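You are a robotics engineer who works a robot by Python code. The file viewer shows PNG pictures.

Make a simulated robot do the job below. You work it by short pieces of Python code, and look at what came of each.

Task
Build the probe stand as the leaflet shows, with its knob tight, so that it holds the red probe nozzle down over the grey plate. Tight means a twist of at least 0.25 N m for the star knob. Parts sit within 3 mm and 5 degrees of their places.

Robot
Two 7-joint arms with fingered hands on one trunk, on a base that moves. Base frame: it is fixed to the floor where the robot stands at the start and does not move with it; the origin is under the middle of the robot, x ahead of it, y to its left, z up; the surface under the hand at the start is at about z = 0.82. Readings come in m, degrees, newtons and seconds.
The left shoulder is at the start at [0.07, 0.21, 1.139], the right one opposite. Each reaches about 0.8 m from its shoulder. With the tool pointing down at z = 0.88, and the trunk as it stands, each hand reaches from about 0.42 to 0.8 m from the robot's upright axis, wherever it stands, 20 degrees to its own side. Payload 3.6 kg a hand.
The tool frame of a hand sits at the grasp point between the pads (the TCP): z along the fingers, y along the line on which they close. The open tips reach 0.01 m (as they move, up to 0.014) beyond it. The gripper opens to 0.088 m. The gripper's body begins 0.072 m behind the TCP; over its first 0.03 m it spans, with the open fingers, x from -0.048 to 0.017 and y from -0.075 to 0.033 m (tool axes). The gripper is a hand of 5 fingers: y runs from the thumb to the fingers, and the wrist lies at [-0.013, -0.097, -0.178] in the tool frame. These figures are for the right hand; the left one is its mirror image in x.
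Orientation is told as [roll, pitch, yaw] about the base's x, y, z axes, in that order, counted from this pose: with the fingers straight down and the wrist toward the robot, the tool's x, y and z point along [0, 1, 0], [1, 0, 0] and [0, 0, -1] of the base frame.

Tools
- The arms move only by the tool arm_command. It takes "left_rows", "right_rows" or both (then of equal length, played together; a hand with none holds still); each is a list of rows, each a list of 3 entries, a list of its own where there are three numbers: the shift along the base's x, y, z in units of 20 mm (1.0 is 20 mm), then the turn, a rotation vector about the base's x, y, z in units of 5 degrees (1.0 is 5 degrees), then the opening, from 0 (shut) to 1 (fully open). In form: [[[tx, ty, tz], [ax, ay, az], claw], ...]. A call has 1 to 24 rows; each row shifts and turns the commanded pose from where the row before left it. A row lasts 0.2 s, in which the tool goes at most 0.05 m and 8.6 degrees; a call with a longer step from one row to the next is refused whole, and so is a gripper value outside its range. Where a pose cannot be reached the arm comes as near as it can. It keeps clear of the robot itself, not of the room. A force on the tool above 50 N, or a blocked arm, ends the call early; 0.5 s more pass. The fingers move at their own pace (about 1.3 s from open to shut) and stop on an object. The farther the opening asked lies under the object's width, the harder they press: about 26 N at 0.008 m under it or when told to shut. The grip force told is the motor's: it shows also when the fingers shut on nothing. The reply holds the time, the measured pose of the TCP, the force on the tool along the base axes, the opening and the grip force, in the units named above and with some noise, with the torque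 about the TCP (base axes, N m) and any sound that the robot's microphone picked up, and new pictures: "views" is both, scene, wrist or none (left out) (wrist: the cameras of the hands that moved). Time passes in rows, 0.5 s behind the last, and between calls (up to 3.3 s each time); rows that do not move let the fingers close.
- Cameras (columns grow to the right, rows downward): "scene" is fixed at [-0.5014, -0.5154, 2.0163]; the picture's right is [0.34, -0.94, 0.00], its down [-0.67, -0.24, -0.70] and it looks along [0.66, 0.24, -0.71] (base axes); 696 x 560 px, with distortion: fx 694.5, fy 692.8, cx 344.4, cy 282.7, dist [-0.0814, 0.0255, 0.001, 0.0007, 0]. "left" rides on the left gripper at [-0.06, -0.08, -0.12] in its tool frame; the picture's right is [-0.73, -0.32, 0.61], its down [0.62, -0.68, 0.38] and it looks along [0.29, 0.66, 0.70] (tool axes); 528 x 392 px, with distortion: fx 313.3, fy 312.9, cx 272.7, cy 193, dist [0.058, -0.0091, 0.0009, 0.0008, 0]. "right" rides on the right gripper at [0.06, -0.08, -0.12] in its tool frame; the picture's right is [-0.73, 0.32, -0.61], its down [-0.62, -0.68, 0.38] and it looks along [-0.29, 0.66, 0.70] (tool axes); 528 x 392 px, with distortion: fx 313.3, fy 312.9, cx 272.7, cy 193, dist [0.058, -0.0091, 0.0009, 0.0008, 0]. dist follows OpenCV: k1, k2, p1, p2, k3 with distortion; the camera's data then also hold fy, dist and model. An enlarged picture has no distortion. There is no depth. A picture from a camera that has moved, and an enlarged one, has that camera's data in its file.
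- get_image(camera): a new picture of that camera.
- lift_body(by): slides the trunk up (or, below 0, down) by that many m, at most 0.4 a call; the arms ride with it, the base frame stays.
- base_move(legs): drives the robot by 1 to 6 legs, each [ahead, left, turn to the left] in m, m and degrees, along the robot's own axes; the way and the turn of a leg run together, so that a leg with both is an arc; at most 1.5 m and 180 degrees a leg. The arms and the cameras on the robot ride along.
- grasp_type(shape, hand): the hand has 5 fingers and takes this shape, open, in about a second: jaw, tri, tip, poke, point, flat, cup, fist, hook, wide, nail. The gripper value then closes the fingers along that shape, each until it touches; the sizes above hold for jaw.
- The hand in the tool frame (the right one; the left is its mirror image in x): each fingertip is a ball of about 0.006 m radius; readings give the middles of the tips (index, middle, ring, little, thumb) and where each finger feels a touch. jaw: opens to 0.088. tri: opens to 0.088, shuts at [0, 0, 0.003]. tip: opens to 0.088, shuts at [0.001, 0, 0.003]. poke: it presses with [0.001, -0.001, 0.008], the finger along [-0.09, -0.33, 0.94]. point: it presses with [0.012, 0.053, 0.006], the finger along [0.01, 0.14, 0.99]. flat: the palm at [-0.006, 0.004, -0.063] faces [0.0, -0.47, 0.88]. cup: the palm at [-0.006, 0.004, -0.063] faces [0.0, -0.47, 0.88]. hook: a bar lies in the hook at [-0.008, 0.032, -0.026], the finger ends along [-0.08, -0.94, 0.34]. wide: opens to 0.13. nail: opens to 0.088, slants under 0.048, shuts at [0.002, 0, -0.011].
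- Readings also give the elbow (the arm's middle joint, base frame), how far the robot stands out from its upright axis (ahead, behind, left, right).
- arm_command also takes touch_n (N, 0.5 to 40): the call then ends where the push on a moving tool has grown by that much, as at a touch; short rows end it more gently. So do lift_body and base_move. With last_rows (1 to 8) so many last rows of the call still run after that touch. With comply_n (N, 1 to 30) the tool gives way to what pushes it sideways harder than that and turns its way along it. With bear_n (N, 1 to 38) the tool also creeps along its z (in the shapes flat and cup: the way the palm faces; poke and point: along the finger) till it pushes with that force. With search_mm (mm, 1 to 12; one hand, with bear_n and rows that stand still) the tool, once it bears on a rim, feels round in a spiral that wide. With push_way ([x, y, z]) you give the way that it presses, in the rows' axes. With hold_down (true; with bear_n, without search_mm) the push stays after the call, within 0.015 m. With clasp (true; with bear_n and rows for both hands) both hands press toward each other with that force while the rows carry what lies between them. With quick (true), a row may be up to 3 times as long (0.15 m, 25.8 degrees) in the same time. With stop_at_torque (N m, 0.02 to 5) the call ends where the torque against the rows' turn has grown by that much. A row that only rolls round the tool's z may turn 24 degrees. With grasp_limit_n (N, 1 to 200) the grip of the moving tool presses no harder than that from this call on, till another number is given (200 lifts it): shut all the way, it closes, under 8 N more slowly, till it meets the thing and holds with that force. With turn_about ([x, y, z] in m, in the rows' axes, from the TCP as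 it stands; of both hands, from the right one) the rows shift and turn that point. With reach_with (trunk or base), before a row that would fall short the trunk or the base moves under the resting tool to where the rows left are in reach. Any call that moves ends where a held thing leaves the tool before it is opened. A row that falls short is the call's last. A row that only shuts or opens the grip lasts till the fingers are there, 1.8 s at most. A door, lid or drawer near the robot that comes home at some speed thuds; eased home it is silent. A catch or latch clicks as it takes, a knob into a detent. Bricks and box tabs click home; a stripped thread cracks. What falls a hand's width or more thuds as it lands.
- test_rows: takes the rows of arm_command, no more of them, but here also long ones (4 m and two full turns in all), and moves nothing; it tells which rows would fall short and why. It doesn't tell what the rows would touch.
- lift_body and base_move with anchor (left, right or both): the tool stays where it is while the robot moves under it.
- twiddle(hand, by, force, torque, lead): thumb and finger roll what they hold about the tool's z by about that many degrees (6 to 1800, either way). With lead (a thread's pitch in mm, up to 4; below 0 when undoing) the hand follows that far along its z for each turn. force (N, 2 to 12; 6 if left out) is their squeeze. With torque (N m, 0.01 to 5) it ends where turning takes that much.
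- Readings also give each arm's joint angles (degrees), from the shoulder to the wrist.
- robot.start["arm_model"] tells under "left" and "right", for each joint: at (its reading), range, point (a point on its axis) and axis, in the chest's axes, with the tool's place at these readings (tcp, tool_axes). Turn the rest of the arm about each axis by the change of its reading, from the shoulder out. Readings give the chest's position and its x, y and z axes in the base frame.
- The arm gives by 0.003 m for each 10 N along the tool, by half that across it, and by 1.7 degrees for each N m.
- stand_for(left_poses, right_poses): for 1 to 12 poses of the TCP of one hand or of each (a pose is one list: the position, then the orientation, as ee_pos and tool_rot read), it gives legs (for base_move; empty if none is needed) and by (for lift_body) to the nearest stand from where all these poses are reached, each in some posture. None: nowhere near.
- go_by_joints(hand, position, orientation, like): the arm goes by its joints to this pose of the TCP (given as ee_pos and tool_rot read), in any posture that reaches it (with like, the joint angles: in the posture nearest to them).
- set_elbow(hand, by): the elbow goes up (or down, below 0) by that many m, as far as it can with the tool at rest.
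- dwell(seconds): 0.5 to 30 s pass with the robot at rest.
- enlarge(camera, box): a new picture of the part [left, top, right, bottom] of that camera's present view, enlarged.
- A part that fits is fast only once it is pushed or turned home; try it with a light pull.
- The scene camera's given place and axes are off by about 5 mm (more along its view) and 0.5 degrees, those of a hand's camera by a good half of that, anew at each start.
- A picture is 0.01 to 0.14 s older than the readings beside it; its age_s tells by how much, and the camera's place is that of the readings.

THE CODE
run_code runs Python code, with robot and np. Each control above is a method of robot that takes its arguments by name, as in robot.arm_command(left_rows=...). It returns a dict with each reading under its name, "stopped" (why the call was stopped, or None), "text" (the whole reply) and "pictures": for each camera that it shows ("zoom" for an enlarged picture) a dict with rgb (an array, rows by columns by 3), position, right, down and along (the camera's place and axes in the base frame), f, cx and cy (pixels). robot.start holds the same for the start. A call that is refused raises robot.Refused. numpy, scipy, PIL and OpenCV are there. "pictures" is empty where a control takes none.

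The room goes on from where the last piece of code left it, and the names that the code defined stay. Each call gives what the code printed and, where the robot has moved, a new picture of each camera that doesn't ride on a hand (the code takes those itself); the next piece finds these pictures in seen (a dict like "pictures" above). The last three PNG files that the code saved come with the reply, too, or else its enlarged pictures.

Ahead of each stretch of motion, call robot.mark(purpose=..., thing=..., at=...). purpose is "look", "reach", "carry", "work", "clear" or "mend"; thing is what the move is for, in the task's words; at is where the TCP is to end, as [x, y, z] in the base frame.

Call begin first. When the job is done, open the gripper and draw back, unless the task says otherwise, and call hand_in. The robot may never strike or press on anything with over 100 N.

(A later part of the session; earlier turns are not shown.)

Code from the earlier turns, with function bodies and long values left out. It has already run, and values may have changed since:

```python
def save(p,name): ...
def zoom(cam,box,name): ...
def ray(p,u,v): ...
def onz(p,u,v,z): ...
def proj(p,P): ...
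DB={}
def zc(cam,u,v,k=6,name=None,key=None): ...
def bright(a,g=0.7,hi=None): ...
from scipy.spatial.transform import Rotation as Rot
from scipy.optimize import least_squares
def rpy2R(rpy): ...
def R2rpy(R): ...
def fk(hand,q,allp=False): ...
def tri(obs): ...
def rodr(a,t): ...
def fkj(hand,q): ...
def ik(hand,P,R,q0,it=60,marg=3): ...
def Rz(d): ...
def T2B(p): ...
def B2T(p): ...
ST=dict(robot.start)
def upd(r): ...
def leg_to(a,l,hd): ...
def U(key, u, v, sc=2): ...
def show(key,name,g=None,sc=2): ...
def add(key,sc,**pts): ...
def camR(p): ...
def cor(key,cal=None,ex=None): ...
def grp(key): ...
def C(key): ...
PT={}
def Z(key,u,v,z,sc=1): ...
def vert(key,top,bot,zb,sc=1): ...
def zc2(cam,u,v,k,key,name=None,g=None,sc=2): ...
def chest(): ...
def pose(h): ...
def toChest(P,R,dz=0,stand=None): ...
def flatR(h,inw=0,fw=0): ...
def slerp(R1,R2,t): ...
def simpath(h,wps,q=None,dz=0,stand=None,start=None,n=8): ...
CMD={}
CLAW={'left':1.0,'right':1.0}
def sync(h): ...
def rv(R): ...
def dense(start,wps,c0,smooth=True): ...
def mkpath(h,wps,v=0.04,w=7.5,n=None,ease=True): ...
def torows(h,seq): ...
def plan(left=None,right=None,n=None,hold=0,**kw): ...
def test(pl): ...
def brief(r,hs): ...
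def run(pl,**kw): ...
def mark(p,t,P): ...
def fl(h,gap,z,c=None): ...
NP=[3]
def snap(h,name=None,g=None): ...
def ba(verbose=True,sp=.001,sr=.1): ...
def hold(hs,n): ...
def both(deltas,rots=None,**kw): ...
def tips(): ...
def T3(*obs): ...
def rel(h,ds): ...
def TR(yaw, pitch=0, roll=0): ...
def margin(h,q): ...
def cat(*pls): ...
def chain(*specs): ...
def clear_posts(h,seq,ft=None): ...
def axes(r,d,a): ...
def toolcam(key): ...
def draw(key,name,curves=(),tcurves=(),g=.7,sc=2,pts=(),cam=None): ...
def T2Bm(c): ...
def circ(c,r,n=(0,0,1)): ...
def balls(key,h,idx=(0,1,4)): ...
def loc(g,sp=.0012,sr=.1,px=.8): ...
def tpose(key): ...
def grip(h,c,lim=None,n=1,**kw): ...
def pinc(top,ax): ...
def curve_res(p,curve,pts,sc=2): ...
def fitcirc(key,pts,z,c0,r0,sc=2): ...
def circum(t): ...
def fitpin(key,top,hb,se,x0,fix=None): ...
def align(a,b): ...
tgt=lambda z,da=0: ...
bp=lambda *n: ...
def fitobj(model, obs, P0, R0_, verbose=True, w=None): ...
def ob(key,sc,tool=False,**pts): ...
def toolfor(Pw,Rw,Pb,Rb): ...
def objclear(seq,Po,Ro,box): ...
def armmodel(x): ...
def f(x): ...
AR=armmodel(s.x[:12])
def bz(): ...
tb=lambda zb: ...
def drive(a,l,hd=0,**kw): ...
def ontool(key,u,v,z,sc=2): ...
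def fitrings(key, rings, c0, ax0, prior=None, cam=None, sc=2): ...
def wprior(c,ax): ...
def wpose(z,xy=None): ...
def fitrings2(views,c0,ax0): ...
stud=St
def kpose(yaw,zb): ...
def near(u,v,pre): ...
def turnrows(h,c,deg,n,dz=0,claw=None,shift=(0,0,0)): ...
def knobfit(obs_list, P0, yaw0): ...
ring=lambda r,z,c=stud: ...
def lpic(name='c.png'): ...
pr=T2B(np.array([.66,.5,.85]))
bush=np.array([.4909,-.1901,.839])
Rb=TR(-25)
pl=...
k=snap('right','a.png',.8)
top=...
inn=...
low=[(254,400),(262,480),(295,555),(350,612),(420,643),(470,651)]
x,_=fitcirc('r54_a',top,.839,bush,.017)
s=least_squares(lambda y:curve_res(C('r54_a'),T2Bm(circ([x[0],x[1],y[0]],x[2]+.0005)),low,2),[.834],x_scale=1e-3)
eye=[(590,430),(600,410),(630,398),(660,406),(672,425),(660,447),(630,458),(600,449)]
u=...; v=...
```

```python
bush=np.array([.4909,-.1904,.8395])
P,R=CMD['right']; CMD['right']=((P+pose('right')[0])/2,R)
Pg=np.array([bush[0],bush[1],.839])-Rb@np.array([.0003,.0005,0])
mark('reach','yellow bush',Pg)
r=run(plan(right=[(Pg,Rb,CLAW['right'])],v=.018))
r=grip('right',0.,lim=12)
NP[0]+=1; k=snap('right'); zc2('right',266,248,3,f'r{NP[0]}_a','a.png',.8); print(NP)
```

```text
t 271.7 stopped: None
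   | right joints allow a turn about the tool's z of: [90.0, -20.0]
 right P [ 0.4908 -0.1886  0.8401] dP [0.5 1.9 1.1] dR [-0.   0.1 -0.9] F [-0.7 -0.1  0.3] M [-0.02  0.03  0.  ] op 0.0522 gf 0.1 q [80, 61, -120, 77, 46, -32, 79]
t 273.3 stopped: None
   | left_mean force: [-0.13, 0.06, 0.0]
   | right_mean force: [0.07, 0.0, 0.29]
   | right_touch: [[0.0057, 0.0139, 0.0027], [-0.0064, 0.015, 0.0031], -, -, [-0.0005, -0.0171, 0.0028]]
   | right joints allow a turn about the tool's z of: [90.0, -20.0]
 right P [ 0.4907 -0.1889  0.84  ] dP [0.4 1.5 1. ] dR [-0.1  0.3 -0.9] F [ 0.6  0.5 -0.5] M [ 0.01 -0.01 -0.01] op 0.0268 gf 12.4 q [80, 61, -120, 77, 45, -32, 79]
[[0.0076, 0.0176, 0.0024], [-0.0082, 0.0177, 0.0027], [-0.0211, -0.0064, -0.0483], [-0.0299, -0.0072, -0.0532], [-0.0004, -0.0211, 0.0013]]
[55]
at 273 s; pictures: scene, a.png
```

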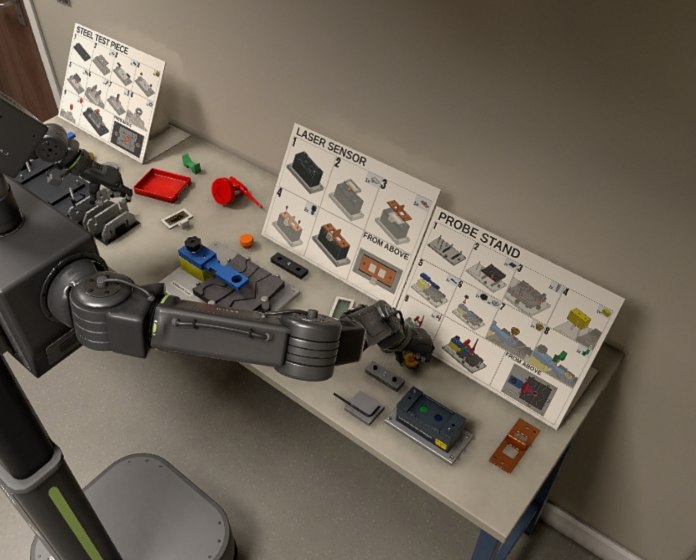

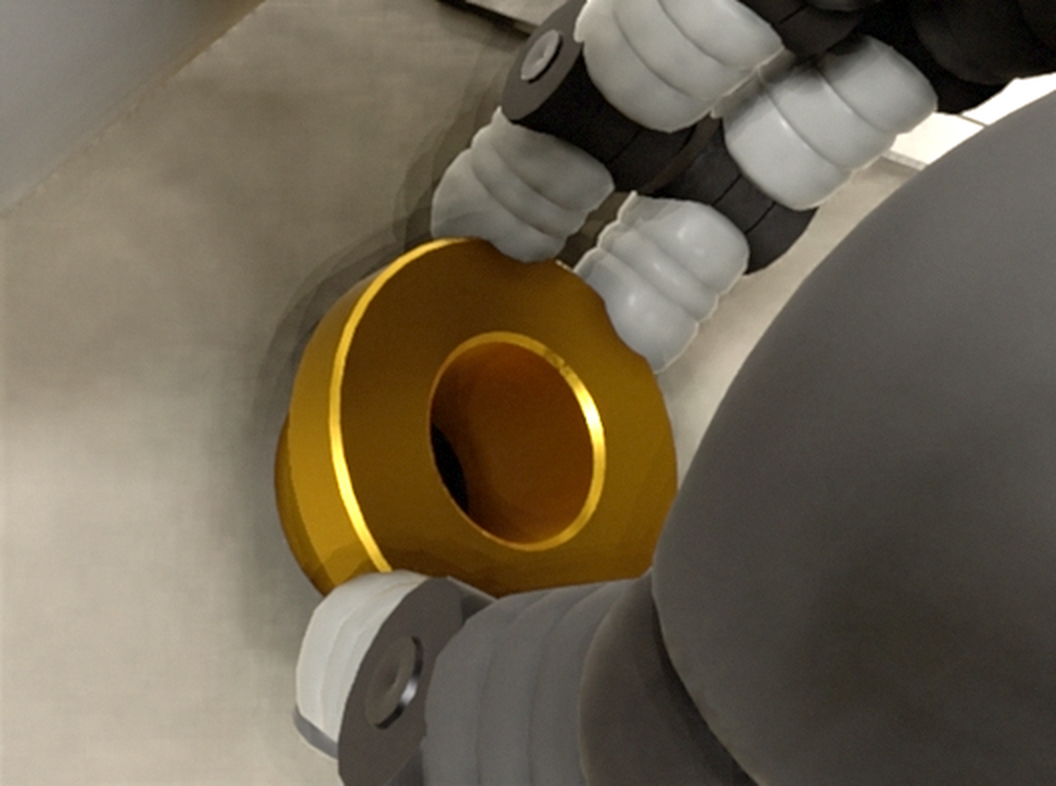

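```python
top=[(343,420),(350,350),(380,290),(430,250),(600,295),(655,375),(676,460),(670,520),(390,560),(355,490)]
inn=[(500,333),(560,355),(595,410),(605,460),(590,520),(535,550),(480,527),(440,475),(428,410),(445,360)]
cb,ab=fitrings('r55_a',[(0,.0165,top),(0,.0087,inn)],[0,0,0],[0,0,-1]); print(cb,ab)
eye=np.array([.3975,.2343,.8875])
Re=TR(5)
def bpose(zb,R=None):
    R=Re if R is None else R
    return np.array([eye[0],eye[1],zb+.0178])-R@cb,R
P,R=CMD['right']
Pg,_=bpose(.8875+.008); print(Pg)
mark('carry','yellow bush',bpose(.8875-.011)[0])
pl=plan(right=[(P+[-.002,0,.03],R,0.),(np.array([.47,-.18,.93]),TR(-23),0.),(np.array([.43,-.08,.96]),TR(-16),0.),(np.array([.40,.16,.945]),TR(2),0.),(Pg+[0,-.003,.01],Re,0.),(Pg,Re,0.)],v=.046)
test(pl); r=run(pl)
NP[0]+=1; k=snap('right','b.png',.8); zc2('right',250,248,3,f'r{NP[0]}_a','a.png',.8); print(NP)
u,v=proj(robot.get_image(camera='left')['pictures']['left'],T2B(eye+[0,0,.01]))[0]; zc2('left',u,v,6,f'l{NP[0]}_a','c.png',.8)
```

```text
rms 0.61
[-0.0013 -0.0007  0.0008] [-0.0175  0.0132 -0.9998]
[0.3981 0.2356 0.9141]
15 rows: every row is in reach
right fingertips at the last pose, as now bent (base frame): [[0.471, 0.096, 0.911], [0.468, 0.082, 0.911], [0.442, 0.075, 0.962], [0.439, 0.067, 0.967], [0.433, 0.099, 0.912]]
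t 277.5 stopped: None
   | right_touch: [[0.0063, 0.0146, 0.0029], [-0.0054, 0.0145, 0.0033], -, -, [-0.0011, -0.0171, 0.0017]]
   | right joints allow a turn about the tool's z of: [110.0, -60.0]
 right P [0.3969 0.2368 0.9135] dP [-1.2  1.2 -0.6] dR [ 0.1  0.2 -1.2] F [ 0.4 -0.9  0.5] M [-0.01  0.02  0.  ] op 0.0253 gf 11.9 q [86, 27, -114, 116, 35, -73, 102]
[56]
at 277 s; pictures: scene, b.png, a.png, c.png
```

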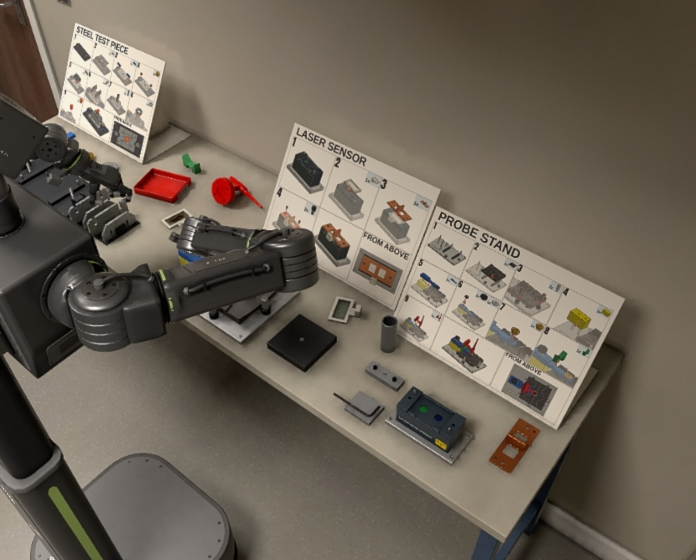

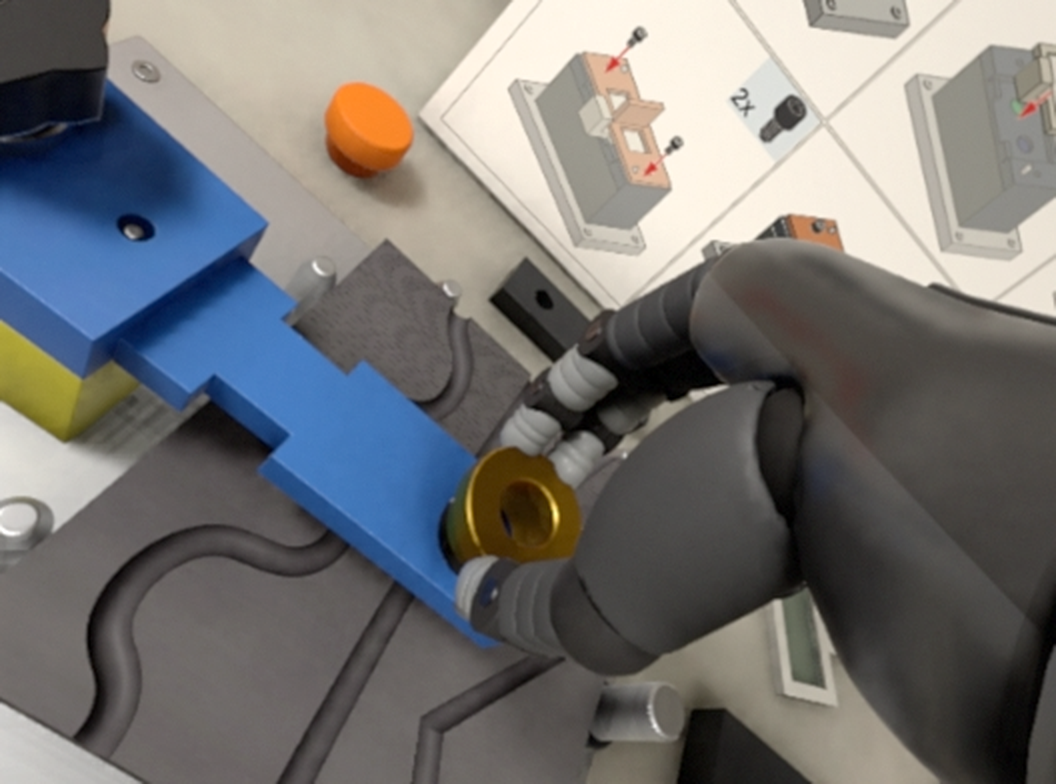

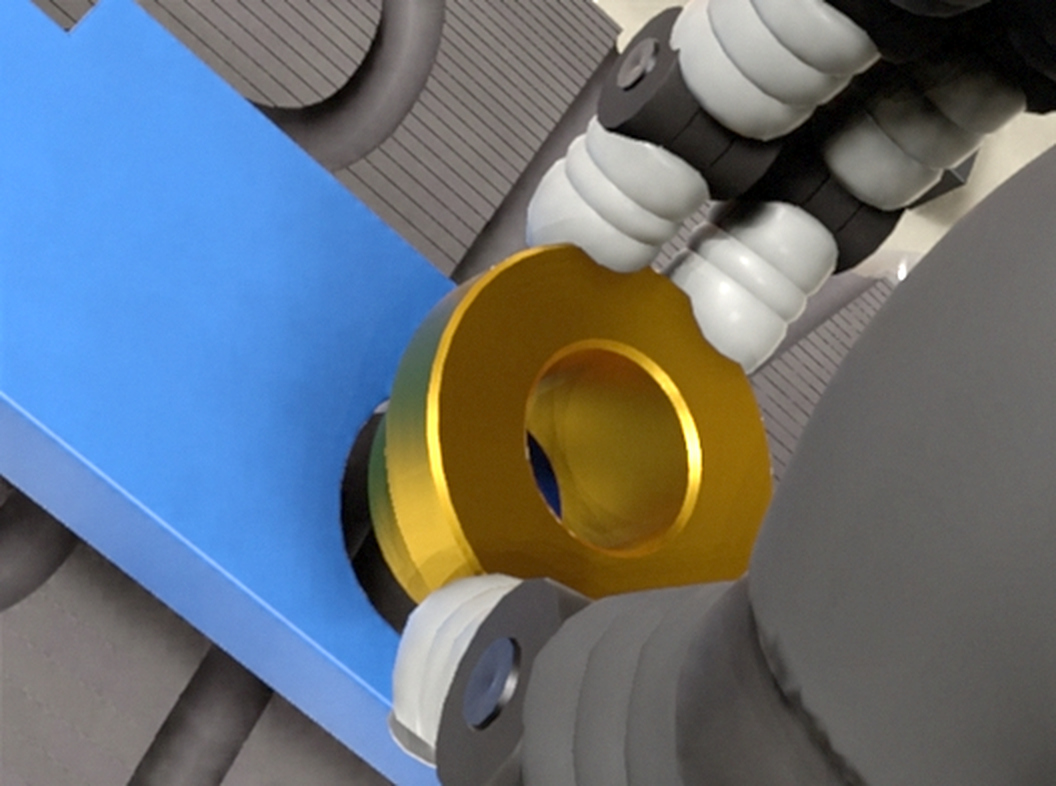

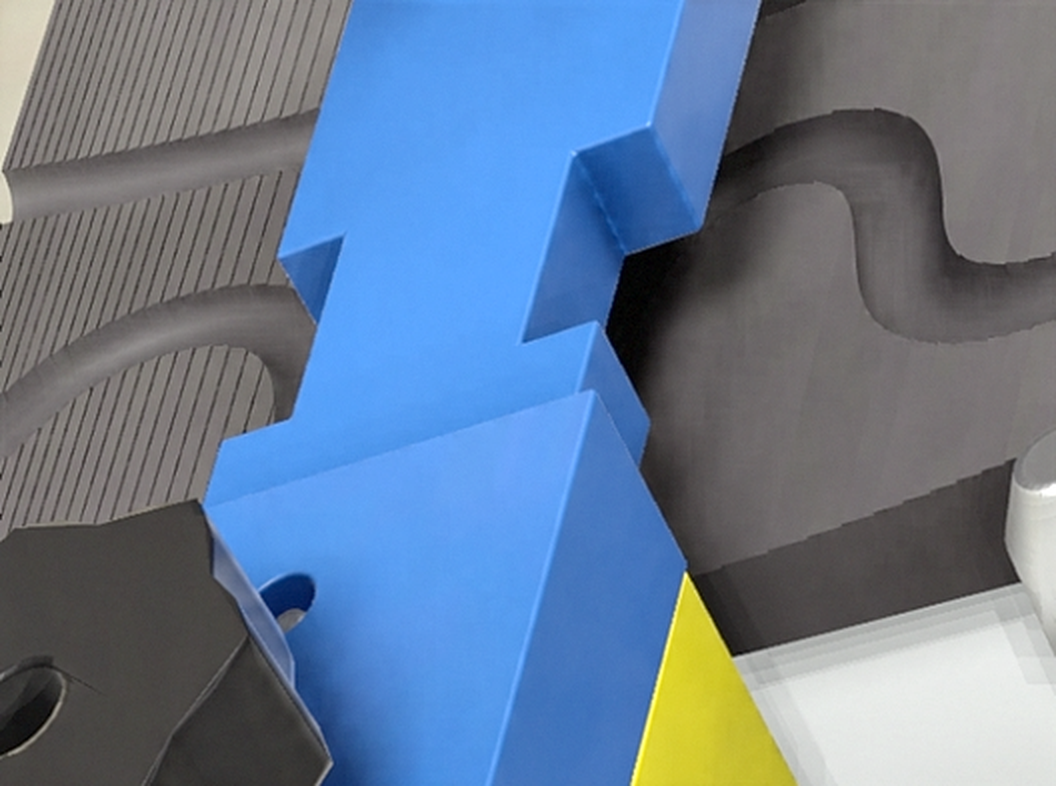

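```python
zc2('right',120,170,3,'r56_b','a.png',.8)
top=[(441,420),(447,350),(478,290),(528,256),(690,300),(750,385),(771,465),(765,520),(482,562),(452,495)]
inn=[(595,339),(655,361),(690,415),(701,465),(686,525),(630,556),(575,533),(536,481),(524,416),(541,366)]
cb,ab=fitrings('r56_a',[(0,.0165,top),(0,.0087,inn)],[0,0,0],[0,0,-1]); print(cb,ab)
```

```text
rms 0.71
[-0.0015 -0.0012  0.0008] [-0.021   0.0291 -0.9994]
at 277 s; pictures: a.png
```

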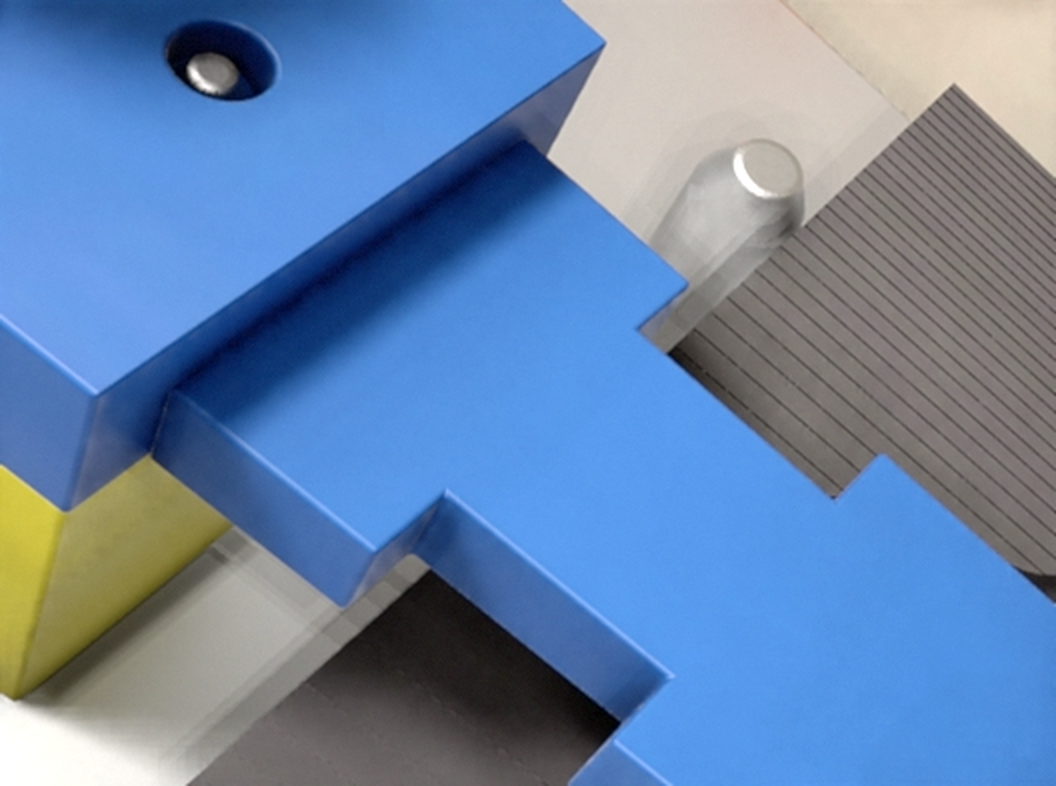

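```python
add('r56_b',2,post=(212,74),pL2=(766,169)); add('r56_full',2,pL1=(17,517),pB1=(451,288),sFL=(145,70))
P,R=loc('r56'); print(P,CMD['right'][0])
o=ob('r56_b',2,hFL=(605,44),hFR=(96,394),hFRb=(66,511),nNL=(688,285),iNL=(638,328),iFL=(835,499),nFL=(884,454),nNR=(375,550),nNRb=(343,606),iNR=(446,490),iFR=(674,675),nFR=(617,738))+ob('r56_full',2,nFRb=(257,472))
Pa,Ra=fitobj(AR,o,np.array([stud[0],stud[1],.8955]),Rz(-89.7)); print(Pa,np.degrees(Rot.from_matrix(Ra).as_rotvec()))
e2=Pa+Ra@np.array(AR['eye']); print('eye',e2)
print('eye ring',fitcirc('r56_a',[(385,402),(355,440),(341,500),(348,555),(375,605),(398,630)],e2[2],e2,.0127))
bt=P+R@cb; ax=R@ab; print('bush top',bt,'axis',ax,'bottom',bt-.0178*ax)
draw('r56_a','a.png',curves=[circ(e2,.0127)],tcurves=[circ(cb-.0178*ab,.012,ab),circ(cb-.007*ab,.017,ab),circ(cb,.0165,ab)])
```

```text
r56 shift [-1.1  0.   0.5] [-0.07 -0.01 -0.02] {'sFL': 1.0, 'post': 0.6, 'pL1': 0.4, 'pL2': 0.4, 'pB1': 0.5}
[0.3969 0.2363 0.9152] [0.3981 0.2356 0.9141]
res [0.6 1.3 0.3 0.8 1.  1.6 0.9 0.8 1.  1.2 0.9 1.  0.9]
[0.3966 0.3728 0.8969] [ -1.0081   0.0326 -90.0106]
eye [0.3964 0.2334 0.8904]
eye ring (array([0.3959, 0.2338, 0.0121]), array([-0. ,  0.1, -0.3,  0.5, -0.5,  0.2]))
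bush top [0.3958 0.2347 0.9144] axis [ 0.0317 -0.0164  0.9994] bottom [0.3952 0.235  0.8966]
at 277 s; pictures: a.png
```

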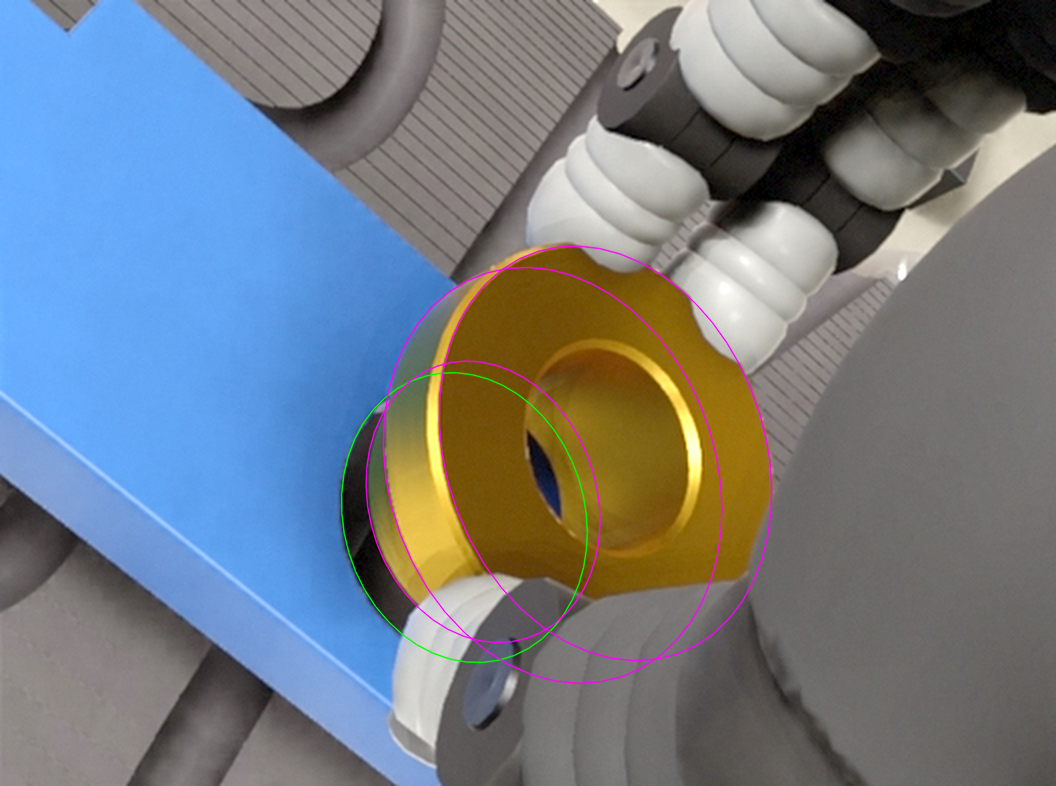

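```python
os_=ob('s54_a',1.5,eL=(723,425),eR=(640,492),nFL=(556,321),nFR=(469,383),nNL=(503,292),nNR=(421,351),hFL=(476,238),hFR=(361,322),hNR=(189,213),eRb=(641,516),eLb=(723,455))
Pa,Ra=fitobj(AR,o+os_,np.array([stud[0],stud[1],.8955]),Rz(-89.7)); print(Pa,np.degrees(Rot.from_matrix(Ra).as_rotvec()))
e2=Pa+Ra@np.array(AR['eye']); print('eye',e2)
ering=[(385,402),(355,440),(341,500),(348,555),(375,605),(398,630)]
es=[(590,430),(600,410),(630,398),(660,406),(672,425),(660,447),(630,458),(600,449)]
s=least_squares(lambda x:np.r_[curve_res(C('r56_a'),T2Bm(circ(x[:3],x[3])),ering,2)/2,curve_res(C('s54_a'),T2Bm(circ(x[:3],x[3])),es,1.5)/1.5],[.397,.234,.888,.0126],x_scale=1e-3); print(s.x,s.fun.round(1))
```

```text
res [0.3 2.  1.  0.4 1.2 1.4 1.6 1.  0.8 1.3 1.6 1.8 0.9 1.  1.4 3.4 0.9 1.  0.7 1.4 0.8 0.9 1.5 2.8]
[0.3969 0.3728 0.8968] [ -0.4963   0.2121 -90.0318]
eye [0.3967 0.2334 0.8892]
[0.3966 0.2332 0.8894 0.0124] [-0.1  0.1 -0.1  0.1 -0.7 -0.5  0.6  0.8  0.4 -0.9 -0.2  0.8  1.3  0.7]
at 277 s; pictures: none, as the robot has not moved
```

```python
CMD['right']=(P,R)
eye=np.array([.3968,.2333,.889])
Rg=Rot.from_rotvec(.7*Rot.from_matrix(align(ax,np.array([0,0,1.]))).as_rotvec()).as_matrix()@R
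foot=cb-.0178*ab
def bp(z): return (np.array([eye[0],eye[1],z])-Rg@foot,Rg,0.)
mark('carry','yellow bush',bp(.878)[0])
r=run({'right':[bp(z) for z in [.8945,.8925,.8905,.8885,.8865,.884,.8815,.8795,.878,.8765,.875,.874]]},touch_n=4)
NP[0]+=1; k=snap('right'); zc2('right',250,248,3,f'r{NP[0]}_a','a.png',.8); print(NP)
```

```text
t 280.3 stopped: stopped in row 11 (right hand): the force on the tool changed by as much as was asked; the commanded pose now lies on the row's line, as far along as the tool got
   | right_touch: [[0.0081, 0.0157, 0.0062], [-0.0072, 0.0135, 0.0045], -, -, [0.0, -0.0176, 0.002]]
   | right joints allow a turn about the tool's z of: [110.0, -60.0]
   | stopped in row 11 (right hand): the force on the tool changed by as much as was asked; the commanded pose now lies on the row's line, as far along as the tool got
 right P [0.3989 0.2342 0.8966] dP [ 0.8 -0.6  4. ] dR [ 0.2  0.2 -0. ] F [ 0.5 -0.  -0.1] M [ 0.01 -0.03 -0.04] op 0.0248 gf 12.7 q [83, 26, -115, 115, 32, -73, 103]
[57]
at 280 s; pictures: scene, a.png
```

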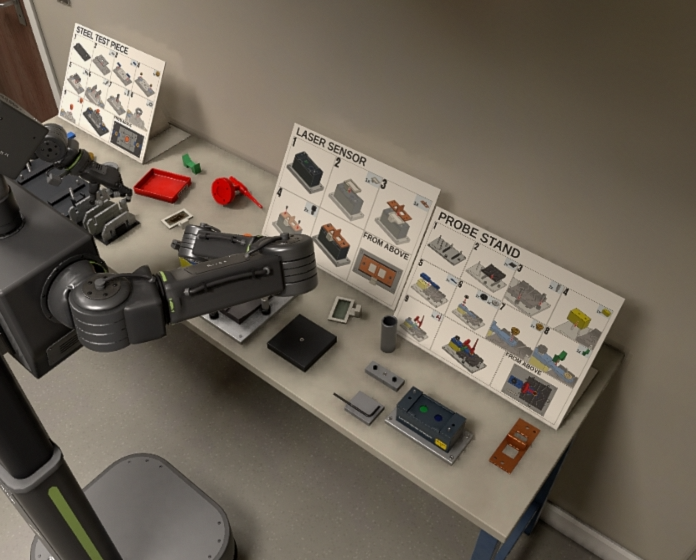

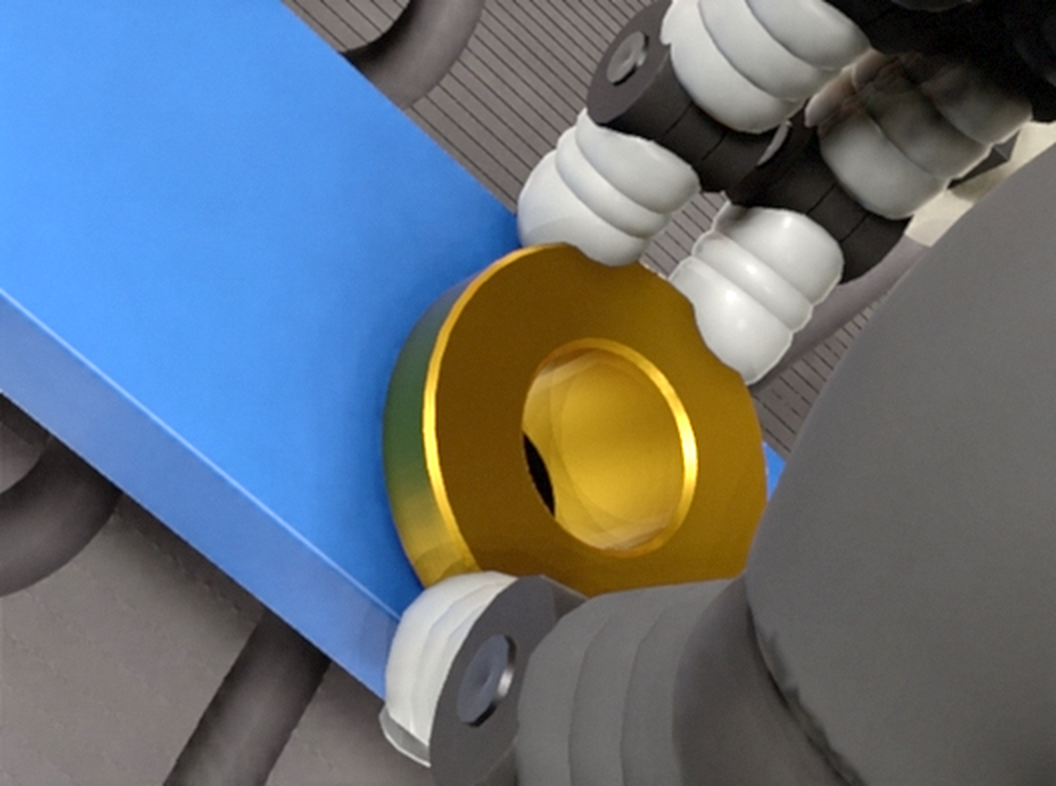

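```python
show('l38_p','a.png',.9); show('l9_probe','b.png',.9); show('l1_probe','c.png',.9)
for k in ['l38_p','l9_probe','l1_probe','l0_probe','r53_p']: print(k,B2T(C(k)['position']).round(3),DB[k]['rgb'].shape)
```

```text
l38_p [0.456 0.464 1.045] (393, 528, 3)
l9_probe [0.357 0.363 1.134] (393, 528, 3)
l1_probe [0.317 0.366 1.28 ] (393, 528, 3)
l0_probe [0.369 0.299 1.279] (393, 528, 3)
r53_p [0.303 0.394 1.036] (393, 528, 3)
at 280 s; pictures: a.png, b.png, c.png
```

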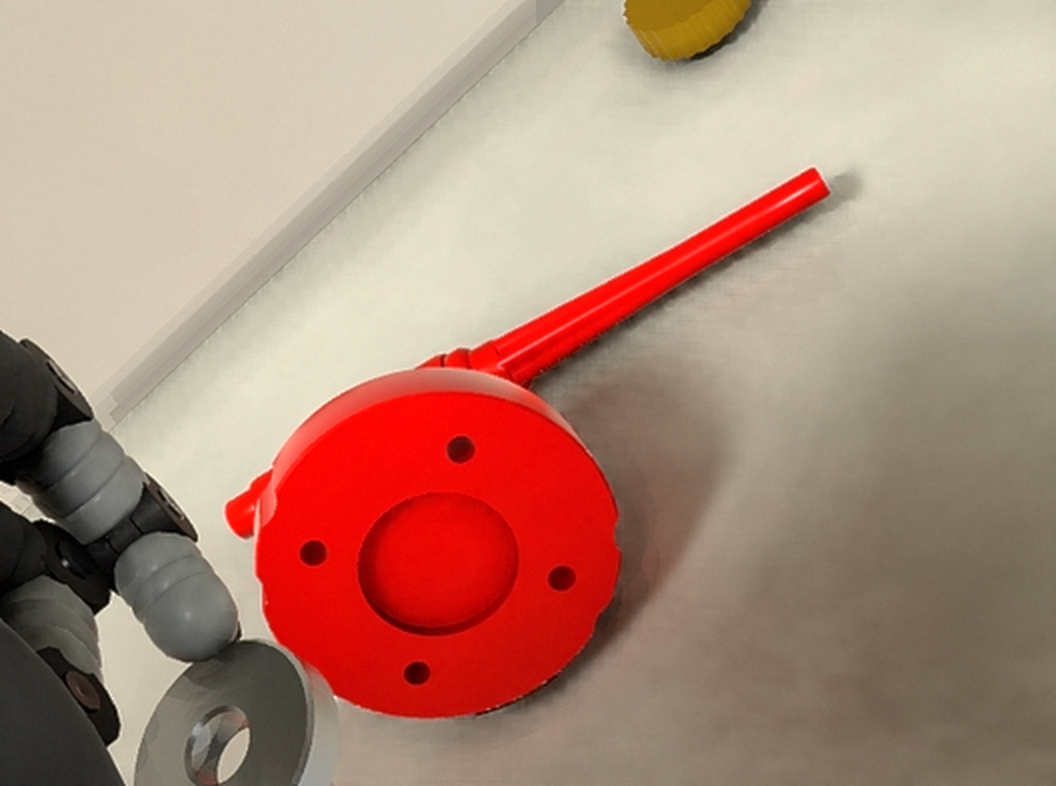

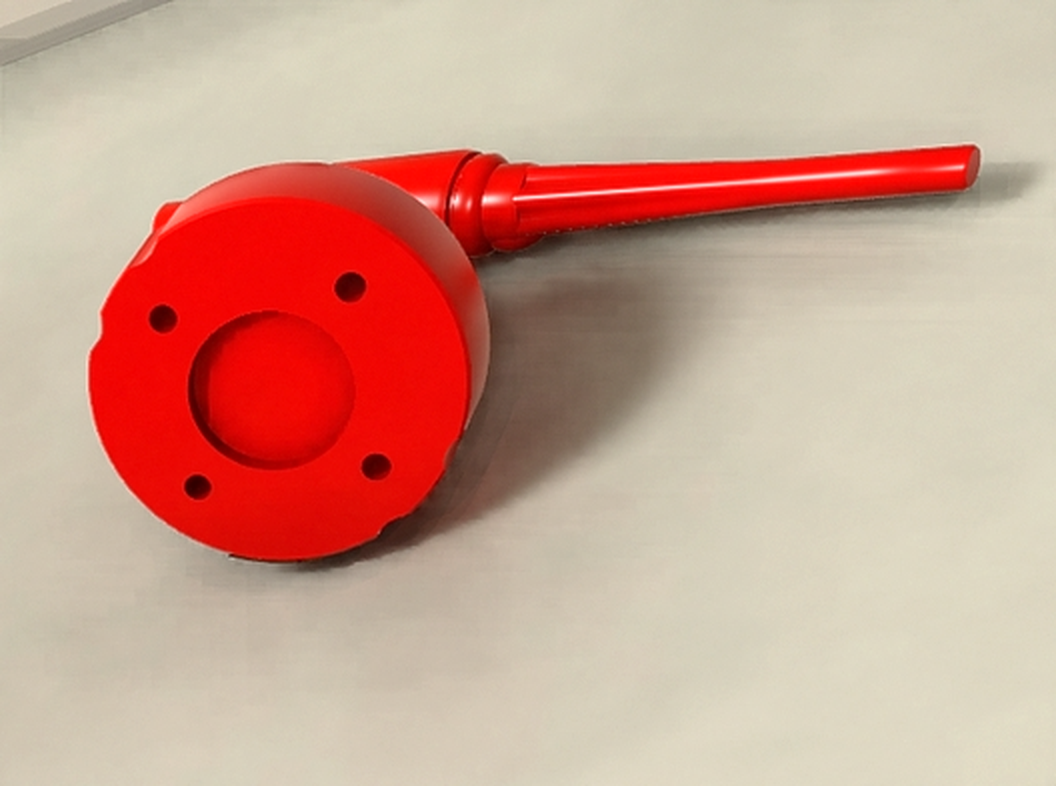

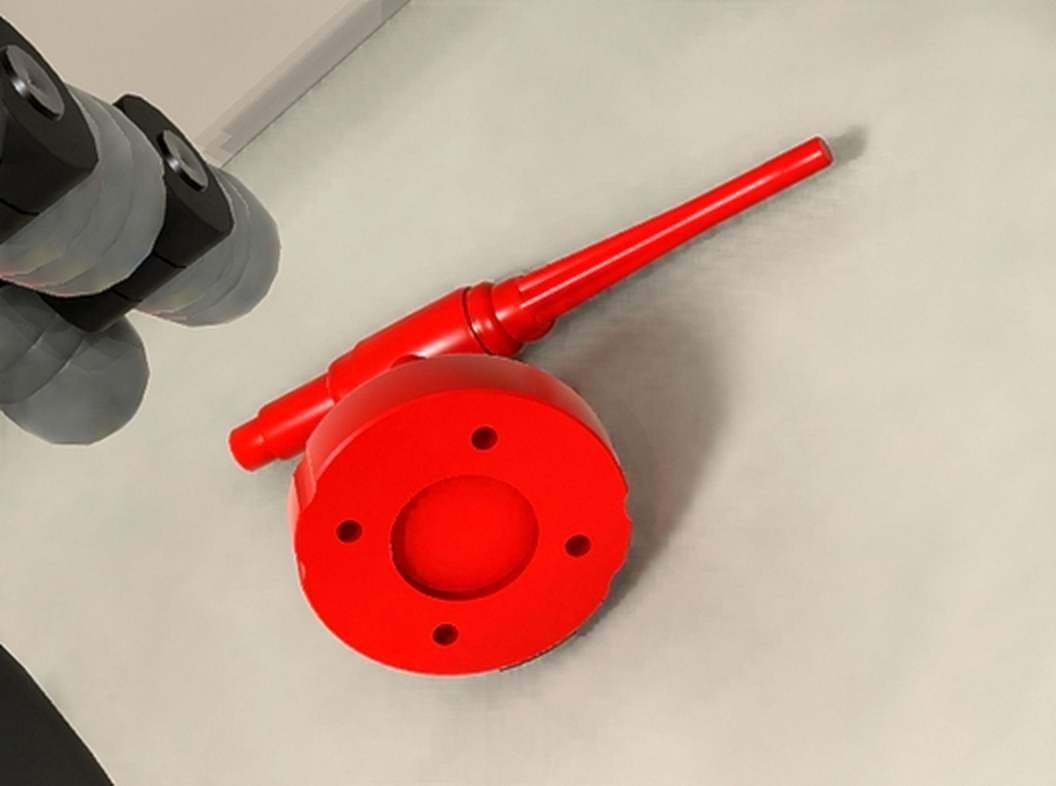

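```python
H={1:[('s54_p',435,354,1.5),('r53_p',521,274,2),('l38_p',460,449,2),('l9_probe',350,287,2),('l1_probe',484,437,2)],
2:[('s54_p',408,457,1.5),('r53_p',356,382,2),('l38_p',561,578,2),('l9_probe',375,466,2),('l1_probe',578,545,2)],
3:[('s54_p',326,401,1.5),('r53_p',270,212,2),('l38_p',417,673,2),('l9_probe',197,487,2),('l1_probe',445,634,2)],
4:[('s54_p',351,298,1.5),('r53_p',431,97,2),('l38_p',313,552,2),('l9_probe',162,318,2),('l1_probe',348,531,2)]}
for i in H: add_=[add(k,sc,**{f'fh{i}':(u,v)}) for k,u,v,sc in H[i]]
for k,u,v,sc in [('s54_p',746,523,1.5),('r53_p',689,753,2),('l38_p',822,181,2),('l9_probe',973,167,2),('l1_probe',825,151,2)]: add(k,sc,tail=(u,v))
for k,u,v,sc in [('s54_p',467,252,1.5),('l38_p',238,519,2),('l1_probe',242,450,2)]: add(k,sc,noz=(u,v))
ba(['fh1','fh2','fh3','fh4','tail','noz','stud','post'])
F=np.array([B2T(PT[f'fh{i}']) for i in (1,2,3,4)]); fc=F.mean(0); fn=np.linalg.svd(F-fc)[2][2]; fn*=np.sign(-fn[0])
tail=B2T(PT['tail']); noz=B2T(PT['noz']); up=(tail-noz)/np.linalg.norm(tail-noz)
print(fc,fn,np.linalg.norm(F-fc,axis=1),tail,noz,np.linalg.norm(tail-noz),up,np.degrees(np.arcsin(fn@up)))
d=fc-noz; print(d@up,np.linalg.norm(d-(d@up)*up))
```

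```text
s [-1.8  5.4 -1.5] [-0.35 -0.04  0.1 ] sd [1.7 1.7 2.3]
l [-2.  -3.6 -1.3] [ 0.11  0.1  -0.11] sd [0.5 0.5 0.6]
r [1.1 0.4 4.4] [-0.1  -0.18  0.04] sd [0.5 0.4 0.6]
stud    [0.397  0.3738 0.9133] sd [0.4 0.4 0.6] [1.6, 1.9, 0.3, 0.3, 0.3, 0.2, 0.9, 0.4, 0.6]
post    [0.3971 0.3399 0.8944] sd [0.4 0.3 0.6] [0.5, 1.0, 0.3, 0.3, 0.3, 0.4, 0.5, 1.1, 1.2, 0.6, 0.2, 0.1, 0.5]
fh1     [0.6273 0.5027 0.8753] sd [0.6 0.5 0.7] [0.2, 0.3, 0.4, 0.4, 0.2, 0.3, 0.1]
fh2     [0.614  0.5064 0.8427] sd [0.6 0.5 0.8] [0.3, 0.3, 0.3, 0.1, 0.1, 0.2, 0.4]
fh3     [0.6146 0.5415 0.8461] sd [0.7 0.5 0.8] [0.6, 0.2, 0.1, 0.2, 0.1, 0.2, 0.2]
fh4     [0.6281 0.538  0.8787] sd [0.7 0.5 0.8] [0.9, 0.2, 0.5, 0.1, 0.3, 1.0, 0.1]
rk1     [0.3375 0.6389 0.8746] sd [0.7 1.1 1.5] [2.7, 2.4]
nFR     [0.4141 0.4433 0.8316] sd [0.6 0.5 0.9] [3.8, 1.2, 1.0]
tail    [0.6639 0.4163 0.8314] sd [0.6 0.4 0.8] [0.5, 0.1, 0.3, 0.7, 0.4]
noz     [0.7043 0.5747 0.8328] sd [1.1 0.6 1.1] [0.5, 0.3, 0.4]
cost 201 792 {'l0': [-0.3, 0.4, -0.9], 'l1': [-0.3, -0.9, 0.3], 'l2': [-0.3, 0.6, -0.4], 'l24': [-0.0, 0.8, 0.2], 'l26': [1.2, 0.1, -0.4], 'l29': [0.7, 0.8, -0.6], 'l3': [0.5, -0.1, 1.2], 'l30': [0.4, 0.4, 0.5], 'l33': [-0.6, 0.3, 0.1], 'l34': [0.7, -0.5, -0.0], 'l38': [-1.3, 0.4, 0.7], 'l39': [1.6, 0.8, -0.2], 'l40': [0.1, -0.5, 0.5], 'l7': [0.3, -0.3, -0.2], 'l9': [0.8, -0.0, 0.6], 'r1': [-0.4, -0.7, -0.1], 'r12': [0.3, -0.0, -0.9], 'r13': [-0.7, 0.5, -0.3], 'r14': [0.1, 0.6, -0.1], 'r17': [-0.4, 0.5, -0.4], 'r19': [0.6, -0.5, -1.5], 'r2': [0.0, 0.1, 1.6], 'r3': [-0.0, -0.4, -0.3], 'r45': [-0.4, -0.1, 1.0], 'r46': [-0.9, -0.6, 0.9], 'r47': [0.1, -0.6, 0.2], 'r53': [0.3, -1.5, -0.3], 'r56': [-0.9, 0.3, 0.1], 'r7': [-0.6, 0.3, -1.0]}
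[0.621  0.5222 0.8607] [-0.9253 -0.0182  0.3788] [0.0251 0.0249 0.0251 0.025 ] [0.6639 0.4163 0.8314] [0.7043 0.5747 0.8328] 0.1634588792620626 [-0.2472 -0.9689 -0.009 ] 14.064174184661631
0.07122487301726099 0.07350781449499266
at 280 s; pictures: none, as the robot has not moved
```

```python
xp=d-(d@up)*up; xp/=np.linalg.norm(xp); Rp0=np.c_[xp,np.cross(up,xp),up]; Pp0=noz.copy(); print(Rp0,Rp0.T@fn,Rp0.T@(fc-noz),[(Rp0.T@(f-noz)).round(4) for f in F])
fcl=Rp0.T@(fc-noz); fnl=Rp0.T@fn
PM=dict(rf=.0375,tf=.016,prof=[(0,.006),(.008,.0065),(.008,.0078),(.03,.008),(.03,.0105),(.074,.0105),(.08,.0095),(.088,.0075),(.1635,.0035)],rn=.009)
def probecurves(P,R,M=PM):
    c=[circ(P+R@np.array([0,0,z]),r,R[:,2]) for z,r in M['prof']]
    c+=[circ(P+R@(fcl-o*fnl),M['rf'],R@fnl) for o in (0,M['tf'])]+[circ(P+R@(fcl-o*fnl),M['rn'],R@fnl) for o in (.04,.062)]
    return c
draw('s54_p','a.png',probecurves(Pp0,Rp0),sc=1.5,g=.9); draw('l1_probe','b.png',probecurves(Pp0,Rp0),g=.9); draw('l0_probe','c.png',probecurves(Pp0,Rp0),g=.9)
```

```text
[[-0.8941 -0.3735 -0.2472]
 [ 0.2245  0.1039 -0.9689]
 [ 0.3876 -0.9218 -0.009 ]] [ 0.97   -0.0054  0.243 ] [ 0.0735 -0.      0.0712] [array([ 0.0692, -0.0179,  0.0884]), array([0.0693, 0.0176, 0.0884]), array([0.0779, 0.0179, 0.0542]), array([ 0.0777, -0.0176,  0.0539])]
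at 280 s; pictures: a.png, b.png, c.png
```

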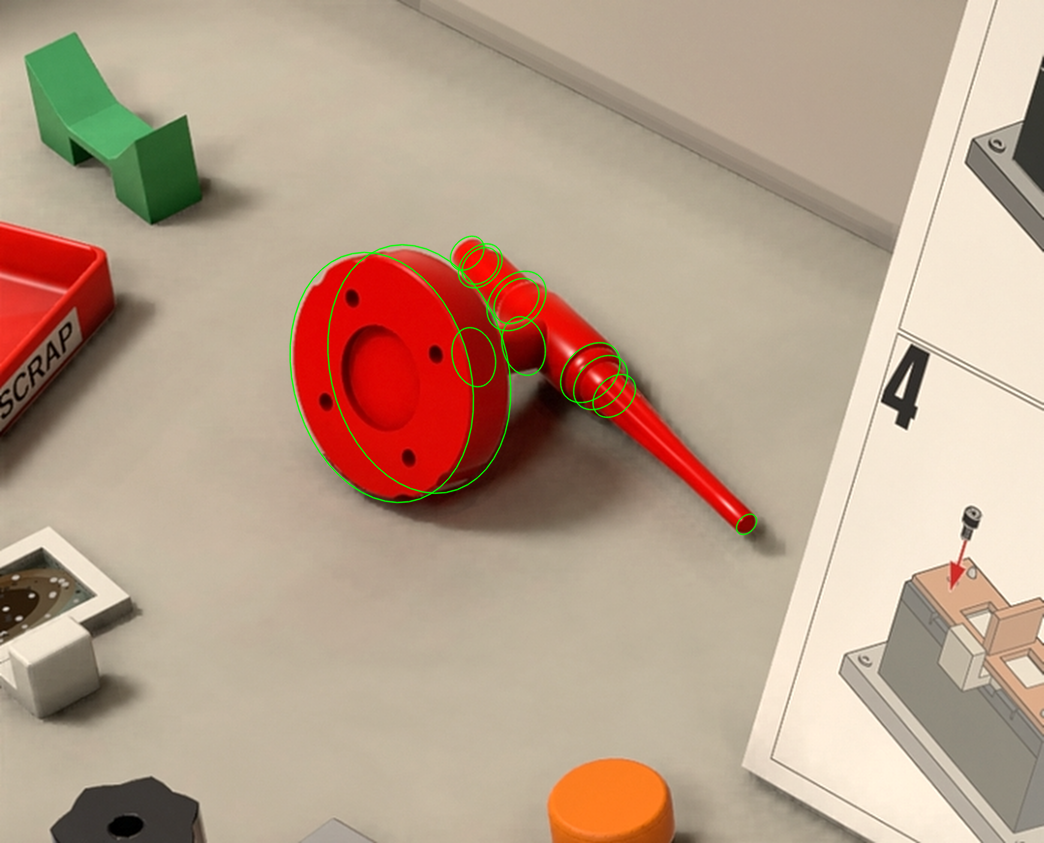

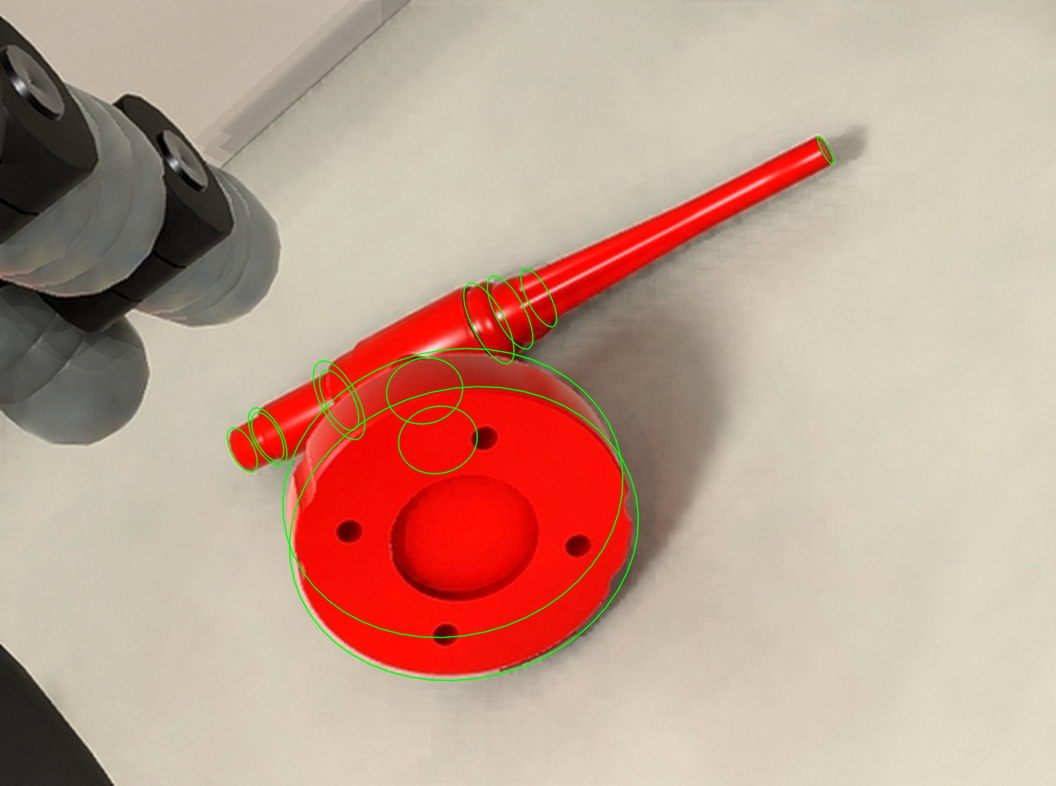

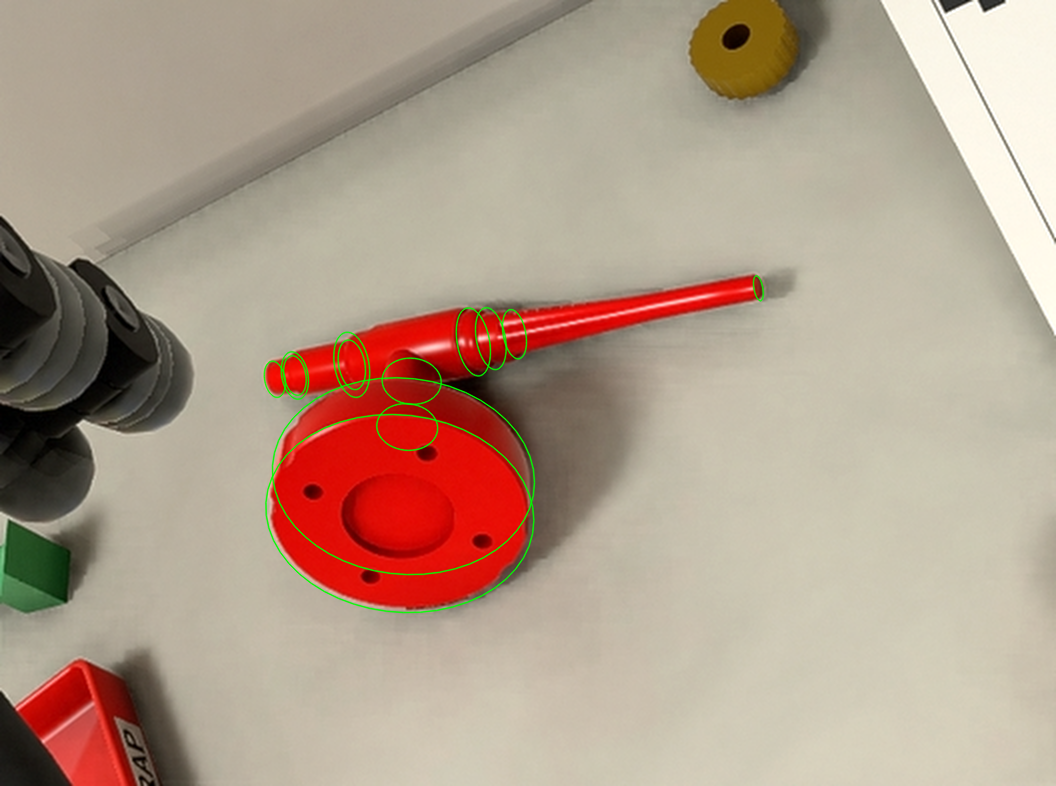

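```python
print(robot.start['arm_model']['left'])
zc2('scene',367,200,3,'s57_lf','a.png',None,1.5)
show('r56_full','b.png')
print(ST['robot x, y, heading'],ST['chest position'])
import time; t=time.time(); print(ik('left',*toChest(np.array([.4,.5,.95]),TR(-45),0,None),np.array(ST['left_joint angles']),marg=1),time.time()-t)
```

```text
{'at': [125.61, 54.74, -98.49, 106.2, 86.44, -80.93, 51.8], 'range': [[-66.0, 170.0], [-23.0, 147.0], [-147.0, 147.0], [2.0, 144.0], [-164.0, 164.0], [-81.0, 81.0], [-172.0, 172.0]], 'point': [[0.0671, 0.1424, 0.0003], [0.0671, 0.2103, 0.0003], [0.1102, 0.2854, 0.0314], [0.2324, 0.4441, 0.1141], [0.3057, 0.39, 0.1491], [0.4209, 0.2363, 0.1974], [0.4541, 0.2363, 0.1536]], 'axis': [[0.0, -1.0, 0.0], [-0.5844, 0.0, 0.8115], [-0.4685, -0.8165, -0.3374], [0.4801, 0.0853, -0.8731], [-0.5815, 0.7761, -0.2439], [-0.6257, -0.6183, -0.4756], [-0.6051, -0.0001, 0.7962]], 'slides': [False, False, False, False, False, False, False], 'tcp': [0.5185, 0.2237, 0.02], 'tool_axes': [[0.0, 1.0, 0.0001], [1.0, 0.0, 0.0041], [0.0041, 0.0001, -1.0]]}
[0.0223, 0.2819, -19.3] [0.0256, 0.2803, 1.2371]
(array([ 103.6087,   66.581 , -127.6336,  115.3959,   79.2898,  -28.2272,    6.8677]), np.float64(3.3629215860942476e-05)) 0.008534908294677734
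at 280 s; pictures: a.png, b.png
```

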